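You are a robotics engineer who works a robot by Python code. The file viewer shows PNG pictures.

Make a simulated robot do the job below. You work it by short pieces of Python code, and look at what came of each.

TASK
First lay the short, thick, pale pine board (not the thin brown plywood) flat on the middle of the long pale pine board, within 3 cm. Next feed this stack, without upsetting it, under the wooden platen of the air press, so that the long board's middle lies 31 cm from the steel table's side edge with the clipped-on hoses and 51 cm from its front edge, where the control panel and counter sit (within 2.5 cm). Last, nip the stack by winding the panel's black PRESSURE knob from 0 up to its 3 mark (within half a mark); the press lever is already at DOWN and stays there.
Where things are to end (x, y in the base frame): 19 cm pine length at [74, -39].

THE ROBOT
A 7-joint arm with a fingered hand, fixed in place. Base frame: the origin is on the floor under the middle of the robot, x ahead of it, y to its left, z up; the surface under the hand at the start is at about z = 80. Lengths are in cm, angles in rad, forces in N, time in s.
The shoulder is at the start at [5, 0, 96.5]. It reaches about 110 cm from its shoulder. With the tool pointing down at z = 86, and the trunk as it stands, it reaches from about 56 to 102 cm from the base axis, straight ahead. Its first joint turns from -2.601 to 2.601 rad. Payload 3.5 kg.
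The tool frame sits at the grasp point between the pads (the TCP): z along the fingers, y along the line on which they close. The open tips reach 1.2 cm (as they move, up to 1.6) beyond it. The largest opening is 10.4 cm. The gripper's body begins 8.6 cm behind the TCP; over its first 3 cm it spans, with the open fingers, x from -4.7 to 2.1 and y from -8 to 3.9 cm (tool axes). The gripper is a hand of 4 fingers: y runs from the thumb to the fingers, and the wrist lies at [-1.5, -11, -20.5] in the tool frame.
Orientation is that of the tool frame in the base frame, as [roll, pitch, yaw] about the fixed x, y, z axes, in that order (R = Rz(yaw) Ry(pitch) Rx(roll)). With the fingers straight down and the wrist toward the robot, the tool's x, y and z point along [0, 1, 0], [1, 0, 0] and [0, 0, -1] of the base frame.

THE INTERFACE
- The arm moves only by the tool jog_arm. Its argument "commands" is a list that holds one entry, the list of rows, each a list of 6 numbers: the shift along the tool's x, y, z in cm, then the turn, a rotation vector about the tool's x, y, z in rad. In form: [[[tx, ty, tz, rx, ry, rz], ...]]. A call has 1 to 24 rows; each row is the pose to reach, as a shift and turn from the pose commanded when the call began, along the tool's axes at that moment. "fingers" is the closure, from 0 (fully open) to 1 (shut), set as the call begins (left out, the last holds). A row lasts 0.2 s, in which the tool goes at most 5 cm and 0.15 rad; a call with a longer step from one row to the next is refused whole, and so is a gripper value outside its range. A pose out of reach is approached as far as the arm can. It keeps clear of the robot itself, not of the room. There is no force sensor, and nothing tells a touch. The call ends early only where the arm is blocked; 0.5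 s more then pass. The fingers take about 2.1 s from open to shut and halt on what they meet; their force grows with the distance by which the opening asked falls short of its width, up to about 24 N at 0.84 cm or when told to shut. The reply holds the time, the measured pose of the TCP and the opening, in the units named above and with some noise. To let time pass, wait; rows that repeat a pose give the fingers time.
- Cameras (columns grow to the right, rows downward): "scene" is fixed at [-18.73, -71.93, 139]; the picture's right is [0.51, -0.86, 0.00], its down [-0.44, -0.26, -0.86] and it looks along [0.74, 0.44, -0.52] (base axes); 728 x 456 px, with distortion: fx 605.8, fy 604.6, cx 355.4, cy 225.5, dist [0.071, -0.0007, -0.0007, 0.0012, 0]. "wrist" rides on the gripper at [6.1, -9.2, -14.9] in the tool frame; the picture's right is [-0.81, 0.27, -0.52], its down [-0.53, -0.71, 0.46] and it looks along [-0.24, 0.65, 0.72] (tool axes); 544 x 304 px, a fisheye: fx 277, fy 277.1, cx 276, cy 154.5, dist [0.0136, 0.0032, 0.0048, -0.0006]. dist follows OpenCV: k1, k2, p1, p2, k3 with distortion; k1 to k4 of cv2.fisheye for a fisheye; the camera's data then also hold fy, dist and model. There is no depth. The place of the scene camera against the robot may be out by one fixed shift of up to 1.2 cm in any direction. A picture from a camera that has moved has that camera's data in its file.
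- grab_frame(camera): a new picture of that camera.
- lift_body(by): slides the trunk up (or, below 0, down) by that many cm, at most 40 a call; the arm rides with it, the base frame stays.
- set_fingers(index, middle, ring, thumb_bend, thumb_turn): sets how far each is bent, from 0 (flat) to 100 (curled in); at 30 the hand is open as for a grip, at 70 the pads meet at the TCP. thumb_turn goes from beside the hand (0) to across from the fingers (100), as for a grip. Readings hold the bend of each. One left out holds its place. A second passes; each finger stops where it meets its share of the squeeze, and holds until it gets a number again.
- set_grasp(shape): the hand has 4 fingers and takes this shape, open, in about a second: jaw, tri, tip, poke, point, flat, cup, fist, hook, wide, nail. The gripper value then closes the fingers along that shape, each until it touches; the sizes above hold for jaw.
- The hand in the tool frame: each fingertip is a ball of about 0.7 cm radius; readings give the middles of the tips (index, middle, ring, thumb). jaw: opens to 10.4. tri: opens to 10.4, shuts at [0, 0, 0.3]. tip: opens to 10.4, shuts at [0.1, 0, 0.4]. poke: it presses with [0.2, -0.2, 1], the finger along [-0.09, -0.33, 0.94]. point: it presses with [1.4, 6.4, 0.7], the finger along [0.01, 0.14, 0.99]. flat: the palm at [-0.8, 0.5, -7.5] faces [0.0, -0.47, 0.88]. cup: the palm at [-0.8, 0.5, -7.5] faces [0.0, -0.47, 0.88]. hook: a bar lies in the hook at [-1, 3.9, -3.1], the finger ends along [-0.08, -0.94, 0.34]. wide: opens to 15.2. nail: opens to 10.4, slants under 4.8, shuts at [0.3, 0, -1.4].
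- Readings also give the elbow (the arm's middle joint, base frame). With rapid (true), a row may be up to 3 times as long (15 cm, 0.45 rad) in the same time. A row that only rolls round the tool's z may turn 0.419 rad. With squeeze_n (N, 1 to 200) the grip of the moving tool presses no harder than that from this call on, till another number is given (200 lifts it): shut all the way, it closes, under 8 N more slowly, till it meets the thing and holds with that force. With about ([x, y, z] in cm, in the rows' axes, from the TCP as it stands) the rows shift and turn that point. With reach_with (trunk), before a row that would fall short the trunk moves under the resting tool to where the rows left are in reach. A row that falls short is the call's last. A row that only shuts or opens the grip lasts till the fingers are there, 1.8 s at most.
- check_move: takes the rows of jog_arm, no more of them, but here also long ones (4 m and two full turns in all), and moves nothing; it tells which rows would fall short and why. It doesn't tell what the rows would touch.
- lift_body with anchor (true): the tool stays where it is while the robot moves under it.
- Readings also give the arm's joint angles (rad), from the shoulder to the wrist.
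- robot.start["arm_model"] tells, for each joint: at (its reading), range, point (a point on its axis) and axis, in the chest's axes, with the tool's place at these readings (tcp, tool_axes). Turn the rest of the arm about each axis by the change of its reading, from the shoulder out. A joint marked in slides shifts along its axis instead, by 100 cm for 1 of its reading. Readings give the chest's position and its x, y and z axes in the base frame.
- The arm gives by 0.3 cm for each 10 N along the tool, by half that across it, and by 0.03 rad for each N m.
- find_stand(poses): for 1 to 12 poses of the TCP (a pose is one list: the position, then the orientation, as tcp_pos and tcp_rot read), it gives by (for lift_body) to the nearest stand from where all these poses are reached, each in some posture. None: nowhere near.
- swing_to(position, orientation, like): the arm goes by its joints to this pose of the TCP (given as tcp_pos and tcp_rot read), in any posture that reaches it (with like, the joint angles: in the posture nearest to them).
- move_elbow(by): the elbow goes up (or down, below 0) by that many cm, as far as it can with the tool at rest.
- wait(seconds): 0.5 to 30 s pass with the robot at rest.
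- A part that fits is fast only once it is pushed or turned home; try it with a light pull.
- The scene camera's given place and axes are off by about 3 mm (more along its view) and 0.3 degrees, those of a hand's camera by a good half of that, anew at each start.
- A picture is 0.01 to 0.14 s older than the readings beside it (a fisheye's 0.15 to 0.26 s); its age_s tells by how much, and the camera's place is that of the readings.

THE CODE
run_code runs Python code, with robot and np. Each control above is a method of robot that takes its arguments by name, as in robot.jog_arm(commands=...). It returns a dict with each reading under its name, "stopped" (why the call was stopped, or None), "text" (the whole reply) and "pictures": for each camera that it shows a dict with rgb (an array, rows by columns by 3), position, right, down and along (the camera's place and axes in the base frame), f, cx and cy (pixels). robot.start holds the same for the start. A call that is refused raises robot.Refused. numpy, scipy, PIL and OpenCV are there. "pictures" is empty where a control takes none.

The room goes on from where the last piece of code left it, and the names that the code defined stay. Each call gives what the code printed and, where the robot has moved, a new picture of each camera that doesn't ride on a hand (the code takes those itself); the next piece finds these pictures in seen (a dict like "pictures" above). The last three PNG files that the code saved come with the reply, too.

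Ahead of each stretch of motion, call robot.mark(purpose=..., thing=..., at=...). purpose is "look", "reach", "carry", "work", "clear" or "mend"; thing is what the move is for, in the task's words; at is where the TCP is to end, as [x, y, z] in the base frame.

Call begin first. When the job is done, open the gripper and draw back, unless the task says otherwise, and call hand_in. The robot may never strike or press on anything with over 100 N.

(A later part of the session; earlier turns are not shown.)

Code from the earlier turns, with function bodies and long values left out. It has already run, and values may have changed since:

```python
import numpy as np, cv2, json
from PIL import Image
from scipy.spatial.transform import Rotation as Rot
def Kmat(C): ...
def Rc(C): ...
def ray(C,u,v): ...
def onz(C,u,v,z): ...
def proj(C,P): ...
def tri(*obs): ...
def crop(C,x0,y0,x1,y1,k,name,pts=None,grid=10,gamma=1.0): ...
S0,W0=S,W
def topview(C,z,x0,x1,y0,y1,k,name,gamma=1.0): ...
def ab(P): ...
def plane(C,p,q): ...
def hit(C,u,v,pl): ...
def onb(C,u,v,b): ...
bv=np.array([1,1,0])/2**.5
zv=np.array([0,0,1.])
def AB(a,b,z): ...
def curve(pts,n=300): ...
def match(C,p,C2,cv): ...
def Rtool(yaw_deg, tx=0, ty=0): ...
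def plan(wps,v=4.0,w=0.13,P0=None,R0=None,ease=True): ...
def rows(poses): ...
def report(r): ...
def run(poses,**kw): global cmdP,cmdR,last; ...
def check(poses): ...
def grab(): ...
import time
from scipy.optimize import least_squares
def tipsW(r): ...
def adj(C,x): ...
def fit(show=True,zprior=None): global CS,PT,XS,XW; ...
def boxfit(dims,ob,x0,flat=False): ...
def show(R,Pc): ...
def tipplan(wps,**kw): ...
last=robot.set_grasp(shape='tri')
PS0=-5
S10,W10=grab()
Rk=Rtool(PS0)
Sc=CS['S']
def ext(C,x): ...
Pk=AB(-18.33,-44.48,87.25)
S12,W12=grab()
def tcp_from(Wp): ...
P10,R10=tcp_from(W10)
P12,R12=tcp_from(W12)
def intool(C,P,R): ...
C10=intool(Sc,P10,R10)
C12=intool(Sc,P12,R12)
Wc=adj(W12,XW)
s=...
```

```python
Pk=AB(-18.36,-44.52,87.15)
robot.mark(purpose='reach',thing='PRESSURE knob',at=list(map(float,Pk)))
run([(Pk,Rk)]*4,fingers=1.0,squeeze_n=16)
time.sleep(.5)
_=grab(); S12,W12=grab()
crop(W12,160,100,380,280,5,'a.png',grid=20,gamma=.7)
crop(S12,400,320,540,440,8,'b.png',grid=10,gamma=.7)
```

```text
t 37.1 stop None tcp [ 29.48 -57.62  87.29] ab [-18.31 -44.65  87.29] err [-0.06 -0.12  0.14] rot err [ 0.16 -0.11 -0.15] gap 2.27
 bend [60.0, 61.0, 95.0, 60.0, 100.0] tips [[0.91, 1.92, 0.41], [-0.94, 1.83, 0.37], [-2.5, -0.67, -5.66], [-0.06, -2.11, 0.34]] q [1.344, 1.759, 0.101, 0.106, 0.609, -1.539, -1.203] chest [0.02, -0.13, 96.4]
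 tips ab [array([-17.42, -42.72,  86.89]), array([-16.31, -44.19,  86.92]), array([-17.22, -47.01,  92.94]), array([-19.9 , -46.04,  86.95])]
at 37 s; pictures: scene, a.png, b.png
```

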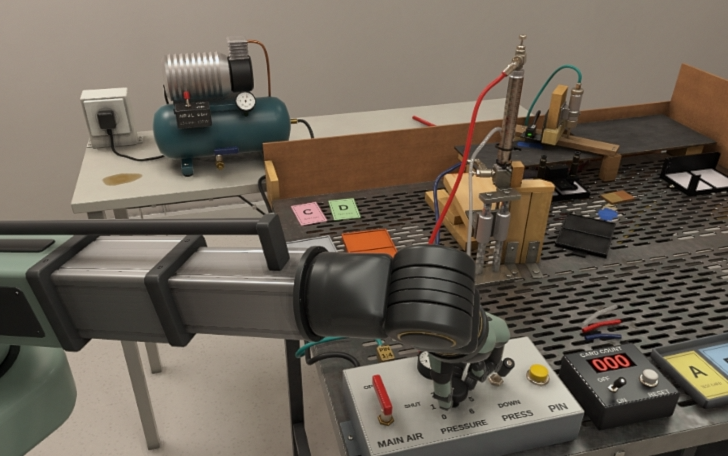

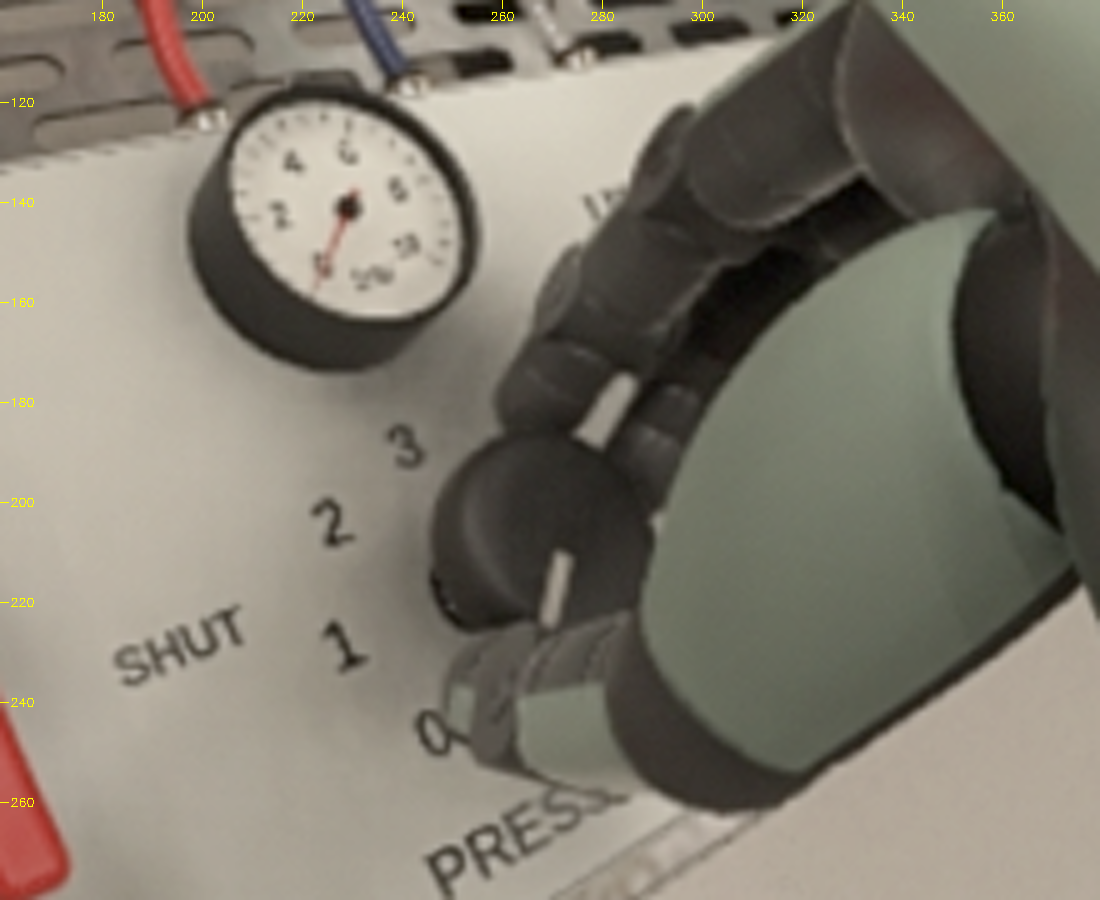

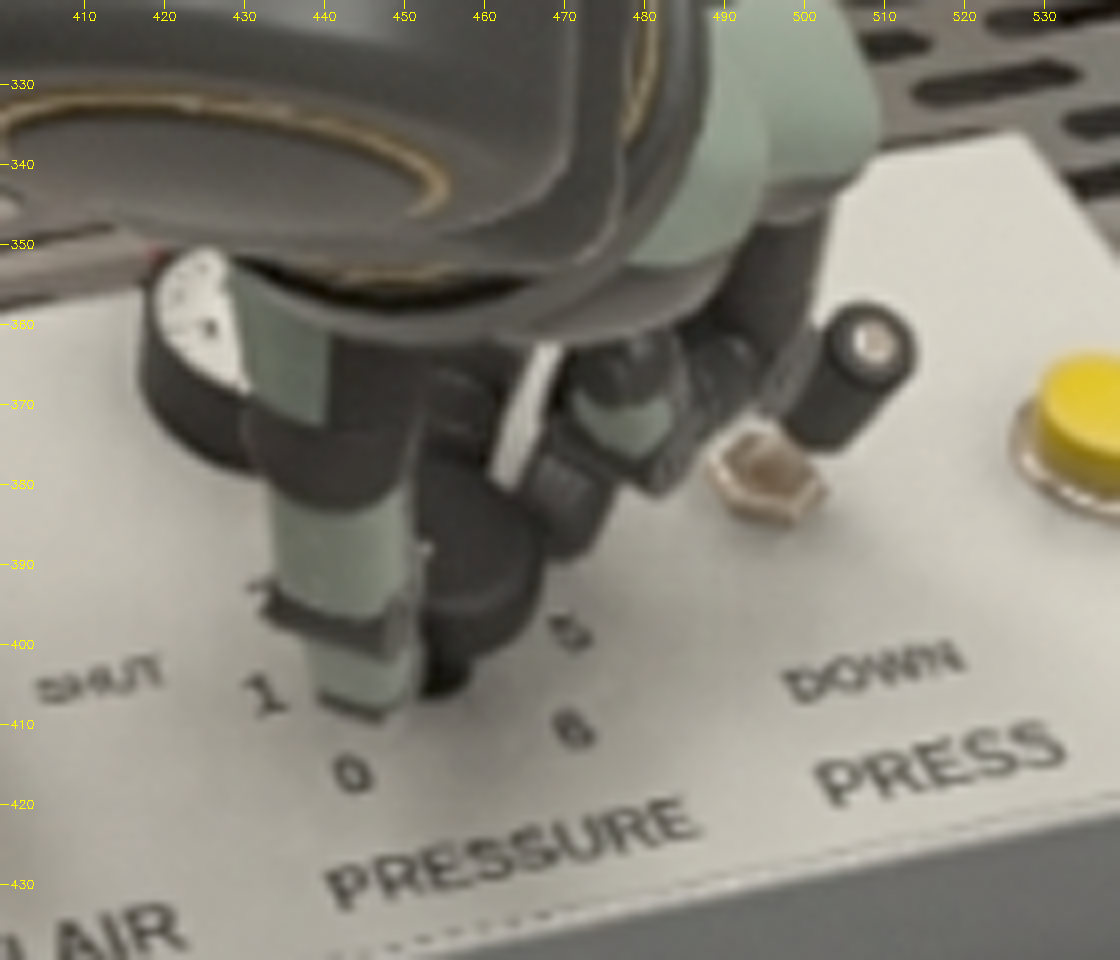

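```python
Pk=AB(-18.36,-44.56,87.2)
robot.mark(purpose='work',thing='PRESSURE knob',at=list(map(float,Pk)))
sp=np.r_[.5,np.ones(16),.5]; ang=np.cumsum(sp)/sp.sum()*135
run([(Pk,Rtool(PS0-a_)) for a_ in ang])
time.sleep(.8)
_=grab(); S13,W13=grab()
crop(W13,120,100,380,304,5,'a.png',grid=20,gamma=.7)
crop(S13,380,150,560,440,4,'b.png',grid=20,gamma=.7)
```

```text
t 41.2 stop None tcp [ 29.4  -57.46  87.33] ab [-18.48 -44.59  87.33] err [-0.11  0.07  0.13] rot err [-0.43  0.06 -0.19] gap 1.97
 bend [62.0, 64.0, 100.0, 62.0, 100.0] tips [[1.02, 1.69, 0.51], [-0.88, 1.63, 0.39], [-2.53, -0.37, -6.61], [-0.07, -2.19, 0.31]] q [0.993, 1.763, 0.096, 0.101, -0.648, -1.649, 1.365] chest [-0.11, -0.1, 96.44]
 tips ab [array([-17.62, -46.37,  86.83]), array([-19.51, -46.14,  86.94]), array([-21.  , -43.95,  93.93]), array([-18.35, -42.4 ,  87.01])]
at 41 s; pictures: scene, a.png, b.png
```

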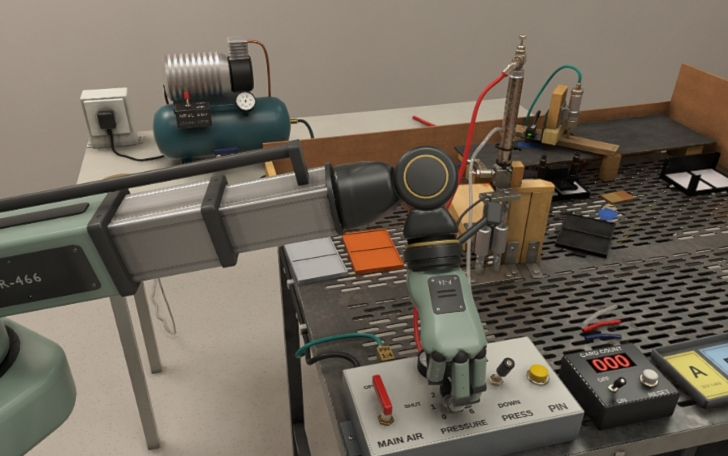

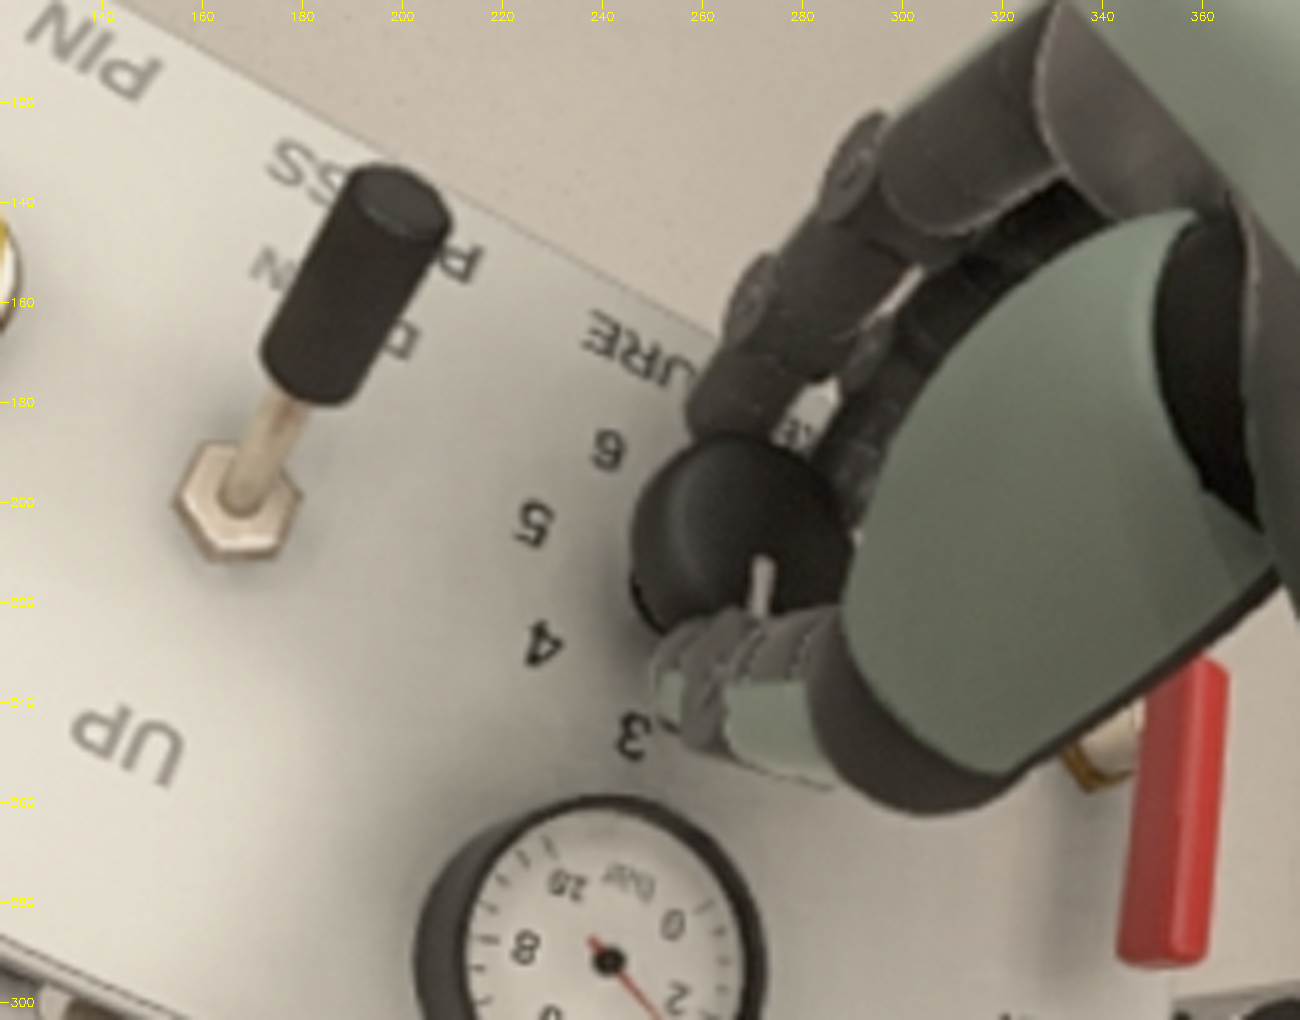

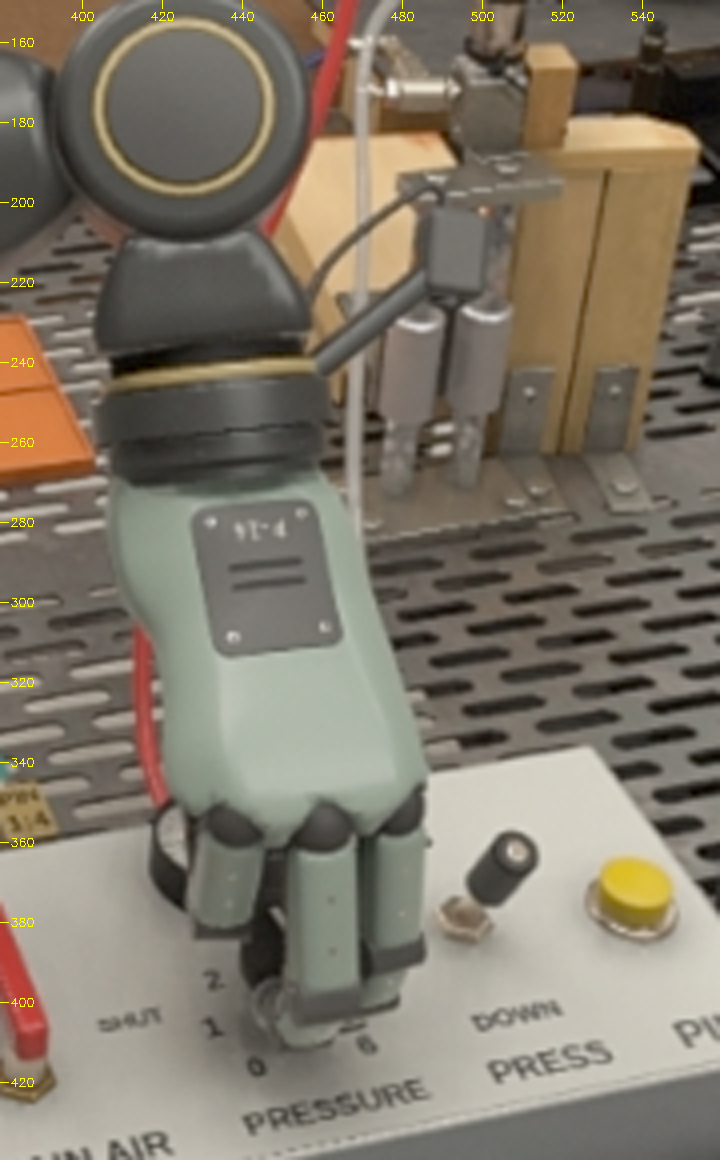

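```python
Wc=adj(W13,XW)
def angab(C,p,q,z):
    d=ab(onz(C,*q,z))-ab(onz(C,*p,z)); return np.degrees(np.arctan2(d[1],d[0]))
a1=angab(Wc,(272.2,211.5),(271.2,222),87.5); a0=angab(adj(W12,XW),(272,210),(269,224.5),87.5)
print('pointer',a0,a1,'mark',(225-a1)/45)
n=angab(Wc,(238,287.5),(251.5,303),86.1);print('needle',n,(225-n)/27)
topview(Wc,87.5,25,34,-62,-53,80,'a.png',.6)
```

```text
pointer -133.18436462976027 97.92888255117285 mark 2.823802609973937
needle 148.71227230997164 2.8254713959269764
at 41 s; pictures: a.png
```

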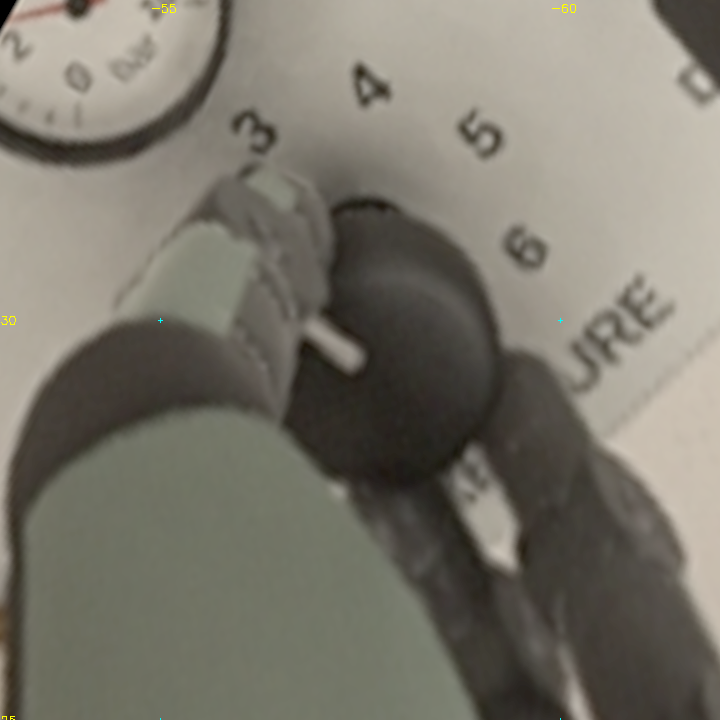

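```python
robot.mark(purpose='work',thing='PRESSURE knob',at=list(map(float,Pk)))
Re=Rtool(PS0-143)
run([(Pk,Rtool(PS0-139)),(Pk,Re)])
Pu=Pk+zv*8
robot.mark(purpose='clear',thing='PRESSURE knob',at=list(map(float,Pu)))
run([(Pk,Re)]*4+plan([(Pu,Re)],v=2.7),fingers=0.52)
time.sleep(.8)
_=grab(); S14,W14=grab()
crop(W14,120,130,340,304,6,'a.png',grid=10,gamma=.7)
crop(S14,400,320,540,440,8,'b.png',grid=10,gamma=.7)
```

```text
t 42.1 stop None tcp [ 29.4  -57.42  87.34] ab [-18.51 -44.56  87.34] err [-0.11  0.11  0.14] rot err [-0.4  -0.01  0.02] gap 1.97
 bend [62.0, 64.0, 100.0, 61.0, 100.0] tips [[1.02, 1.69, 0.51], [-0.88, 1.63, 0.39], [-2.53, -0.37, -6.61], [-0.07, -2.19, 0.31]] q [0.99, 1.758, 0.103, 0.108, -0.66, -1.73, 1.477] chest [-0.1, -0.11, 96.45]
 tips ab [array([-17.9 , -46.44,  86.84]), array([-19.73, -45.95,  86.95]), array([-20.93, -43.6 ,  93.93]), array([-18.09, -42.41,  87.02])]
t 45.5 stop None tcp [ 29.42 -57.75  95.26] ab [-18.26 -44.78  95.26] err [-0.09 -0.22  0.06] rot err [ 0.07  0.22 -0.04] gap 5.02
 bend [51.0, 51.0, 95.0, 51.0, 100.0] tips [[0.93, 3.23, 0.44], [-0.91, 3.19, 0.3], [-2.55, -0.71, -5.59], [0.04, -3.35, 0.35]] q [0.99, 1.88, 0.115, 0.12, -0.675, -1.833, 1.395] chest [0.09, -0.02, 96.45]
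 tips ab [array([-18.09, -48.14,  94.83]), array([-19.87, -47.68,  94.97]), array([-20.57, -43.5 , 100.86]), array([-17.47, -41.53,  94.9 ])]
at 46 s; pictures: scene, a.png, b.png
```

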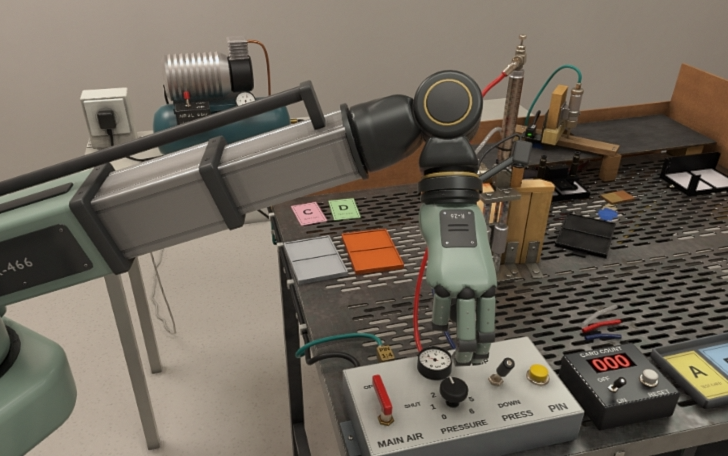

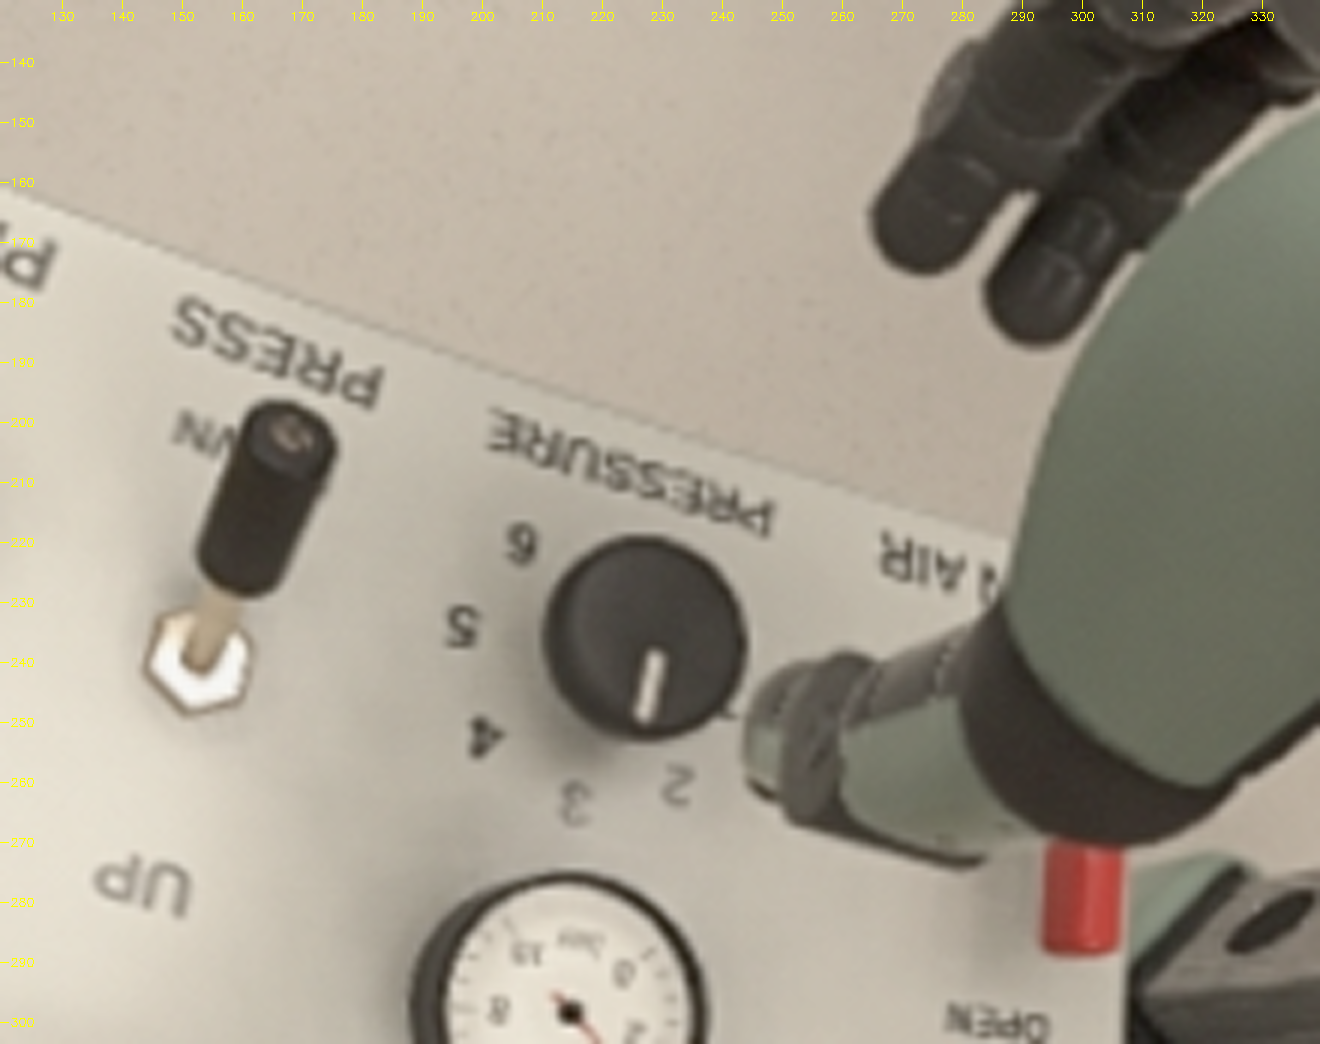

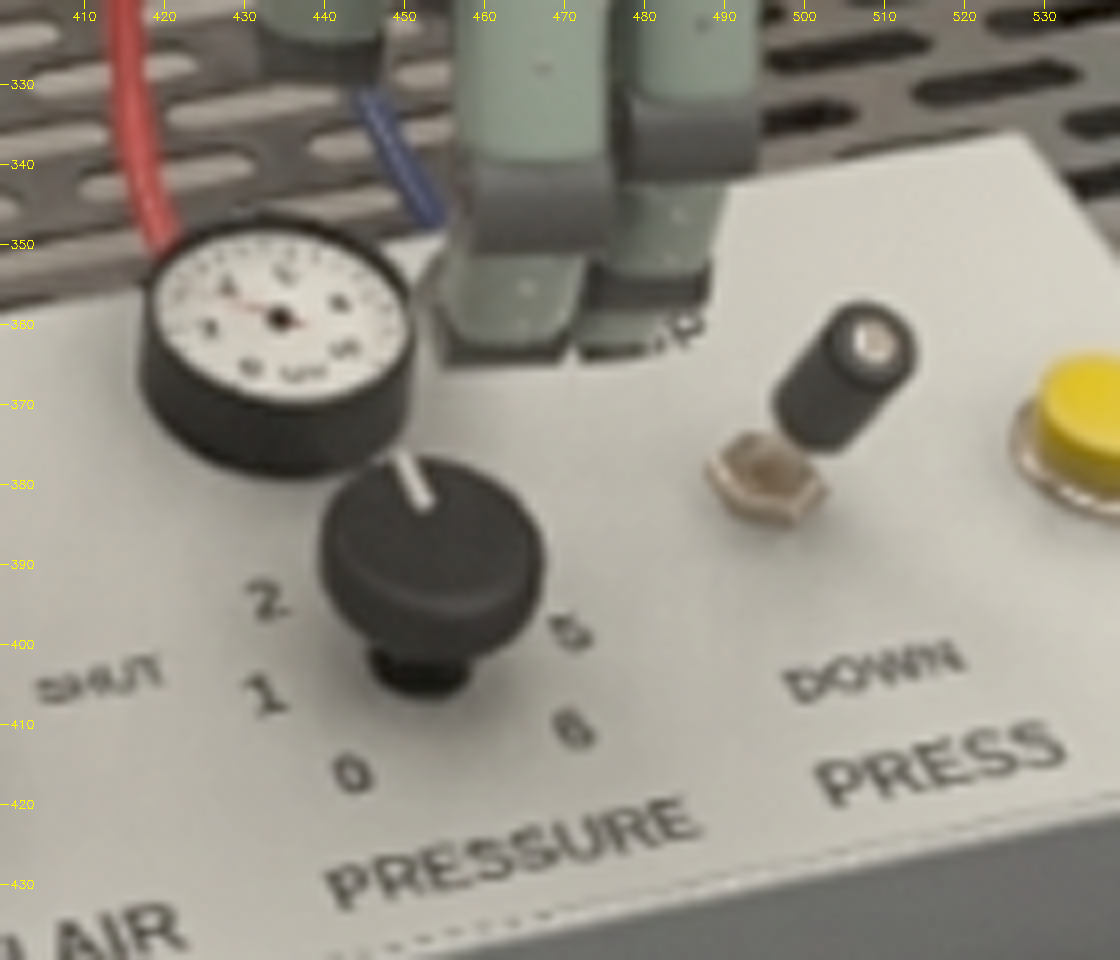

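```python
Wc=adj(W14,XW); a1=angab(Wc,(228.8,238.3),(226.7,249.8),87.5); print('mark',(225-a1)/45,(225-angab(Sc,(452.5,383),(449.3,376.5),87.5))/45)
Pe=AB(-32,-36,102)
ps=plan([(Pe,Rtool(-105))],v=4); check(ps)
robot.mark(purpose='clear',thing='PRESSURE knob',at=list(map(float,Pe)))
run(ps,fingers=0.0)
time.sleep(.8)
S15,W15=grab()
crop(S15,400,150,540,280,8,'a.png',grid=10,gamma=.75)
d=np.abs(S15['rgb'].astype(int)-S0['rgb'].astype(int)).max(2).clip(0,80)*3
Image.fromarray(d.astype(np.uint8)).resize((1456,912)).save('b.png')
```

```text
mark 3.0298785240287844 3.036663731202878
every row is in reach
fingertips at the last pose, as now bent (base frame): [[25.9, -45.2, 101.7], [24.2, -44.8, 101.7], [23.7, -40.6, 107.7], [26.8, -38.7, 101.8]]
t 47.5 stop None tcp [ 25.87 -41.87 102.06] ab [-32.   -36.06 102.06] err [-0.05 -0.04  0.06] rot err [ 0.06  0.1  -0.13] gap 9.77
 bend [30.0, 30.0, 95.0, 35.0, 97.0] tips [[0.83, 5.88, 0.35], [-0.86, 5.86, 0.39], [-2.55, -0.71, -5.59], [0.01, -5.9, 0.15]] q [0.942, 2.173, 0.03, 0.035, -0.492, -1.714, 0.702] chest [0.07, 0.01, 96.45]
 tips ab [array([-28.36, -40.75, 101.7 ]), array([-29.83, -41.57, 101.67]), array([-34.56, -36.71, 107.66]), array([-34.93, -30.94, 101.91])]
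at 48 s; pictures: scene, a.png, b.png
```

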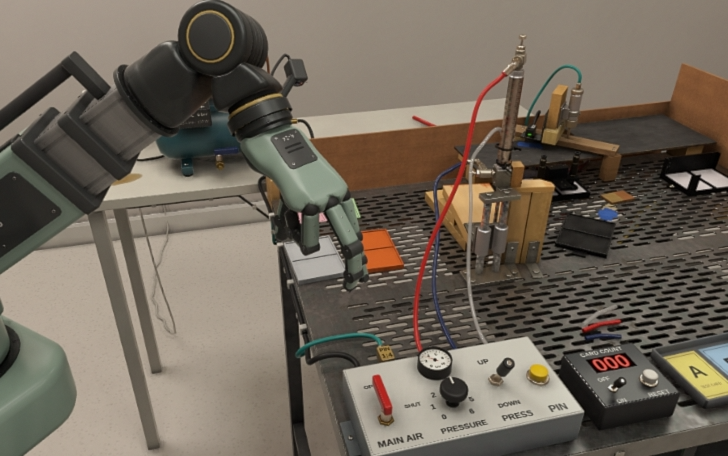

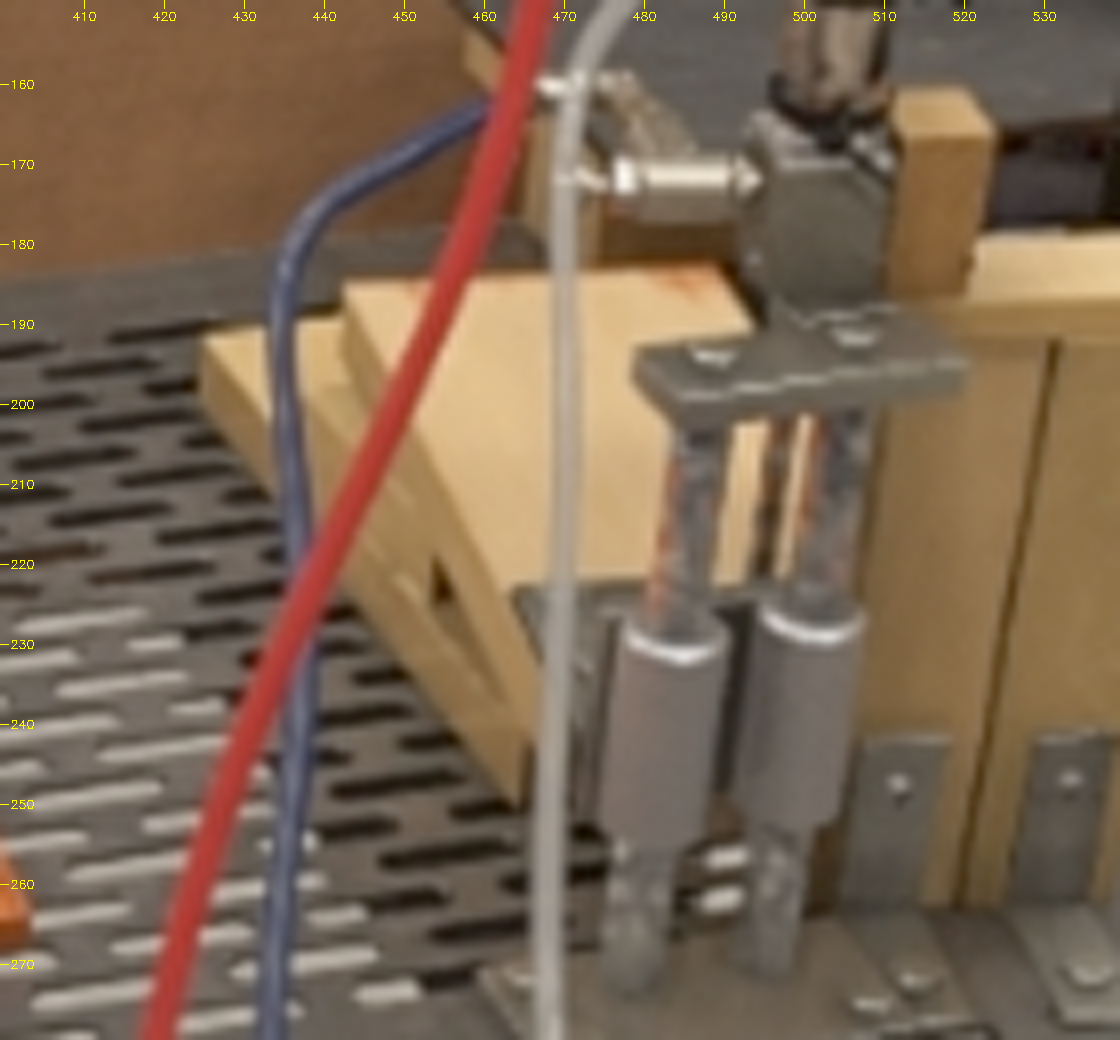

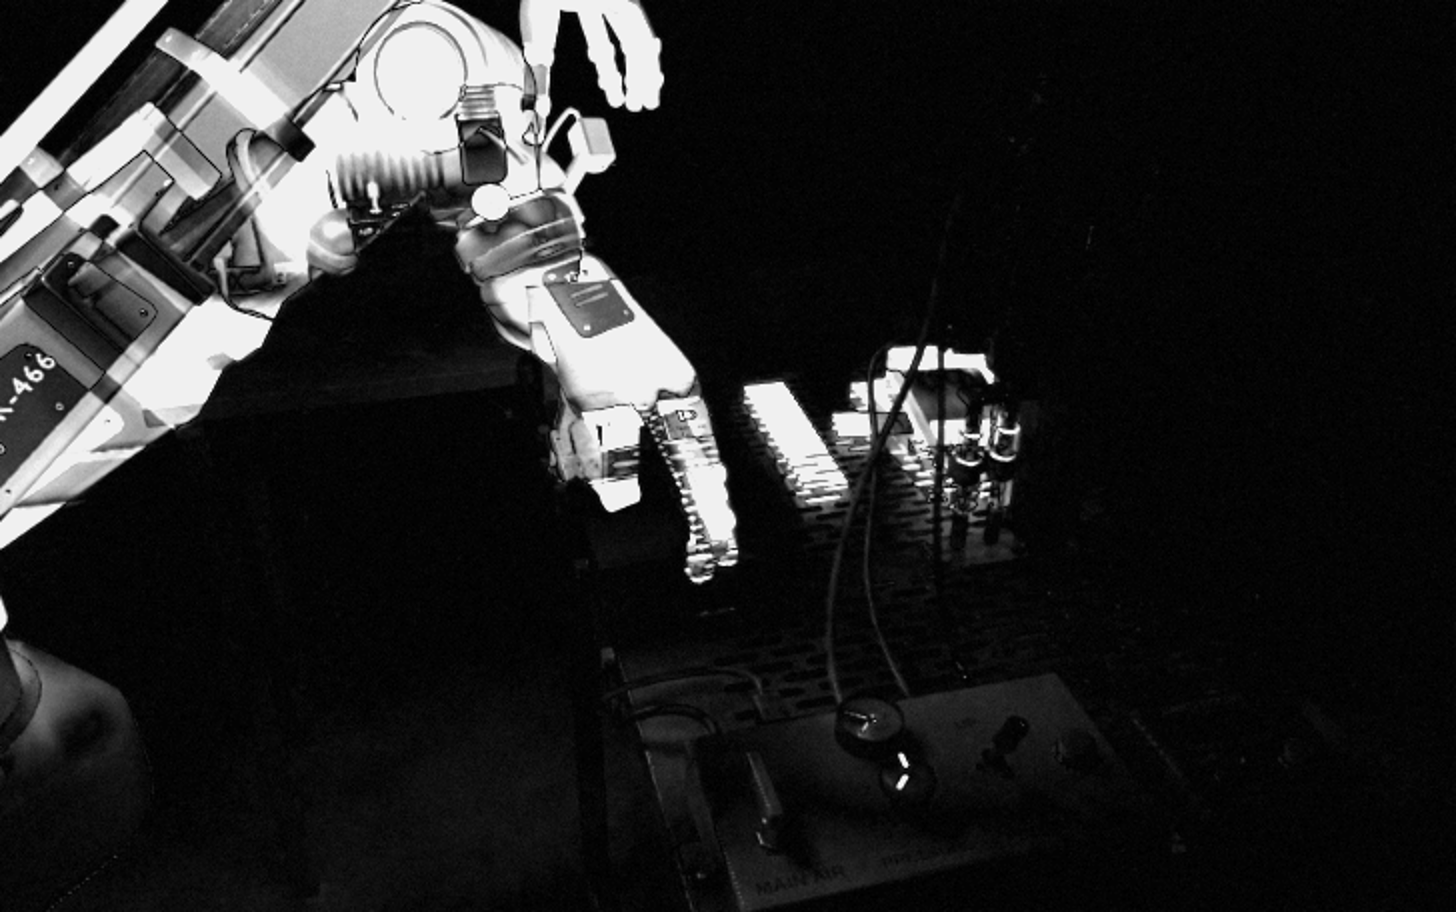

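```python
print('platen top corner',ab(hit(Sc,442.5,184.8,(PT['pl_top'],bv))),'was',ab(PT['pl_top']))
fl=onz(Sc,425,192,81.85);nl=onz(Sc,464.3,250.5,80.0);u=(fl-nl)[:2];u/=np.linalg.norm(u)
c=(fl+nl)[:2]/2+2*np.array([u[1],-u[0]]);print('long middle',c,ab(np.r_[c,0]))
print('side edge',ab(onz(Sc,319,375,80)),'front edge',ab(onz(Sc,567,455,80)),ab(onz(Sc,727,421,80)))
```

```text
platen top corner [-0.06  4.76 85.63] was [-0.02  4.76 87.96]
long middle [ 74.57 -39.37] [0.66 0.14 0.  ]
side edge [-31.47 -31.87  80.  ] front edge [ -6.55 -50.76  80.  ] [ 14.43 -50.71  80.  ]
at 48 s; pictures: none, as the robot has not moved
```

Request:
hand_in()

```text
Handed in.
```

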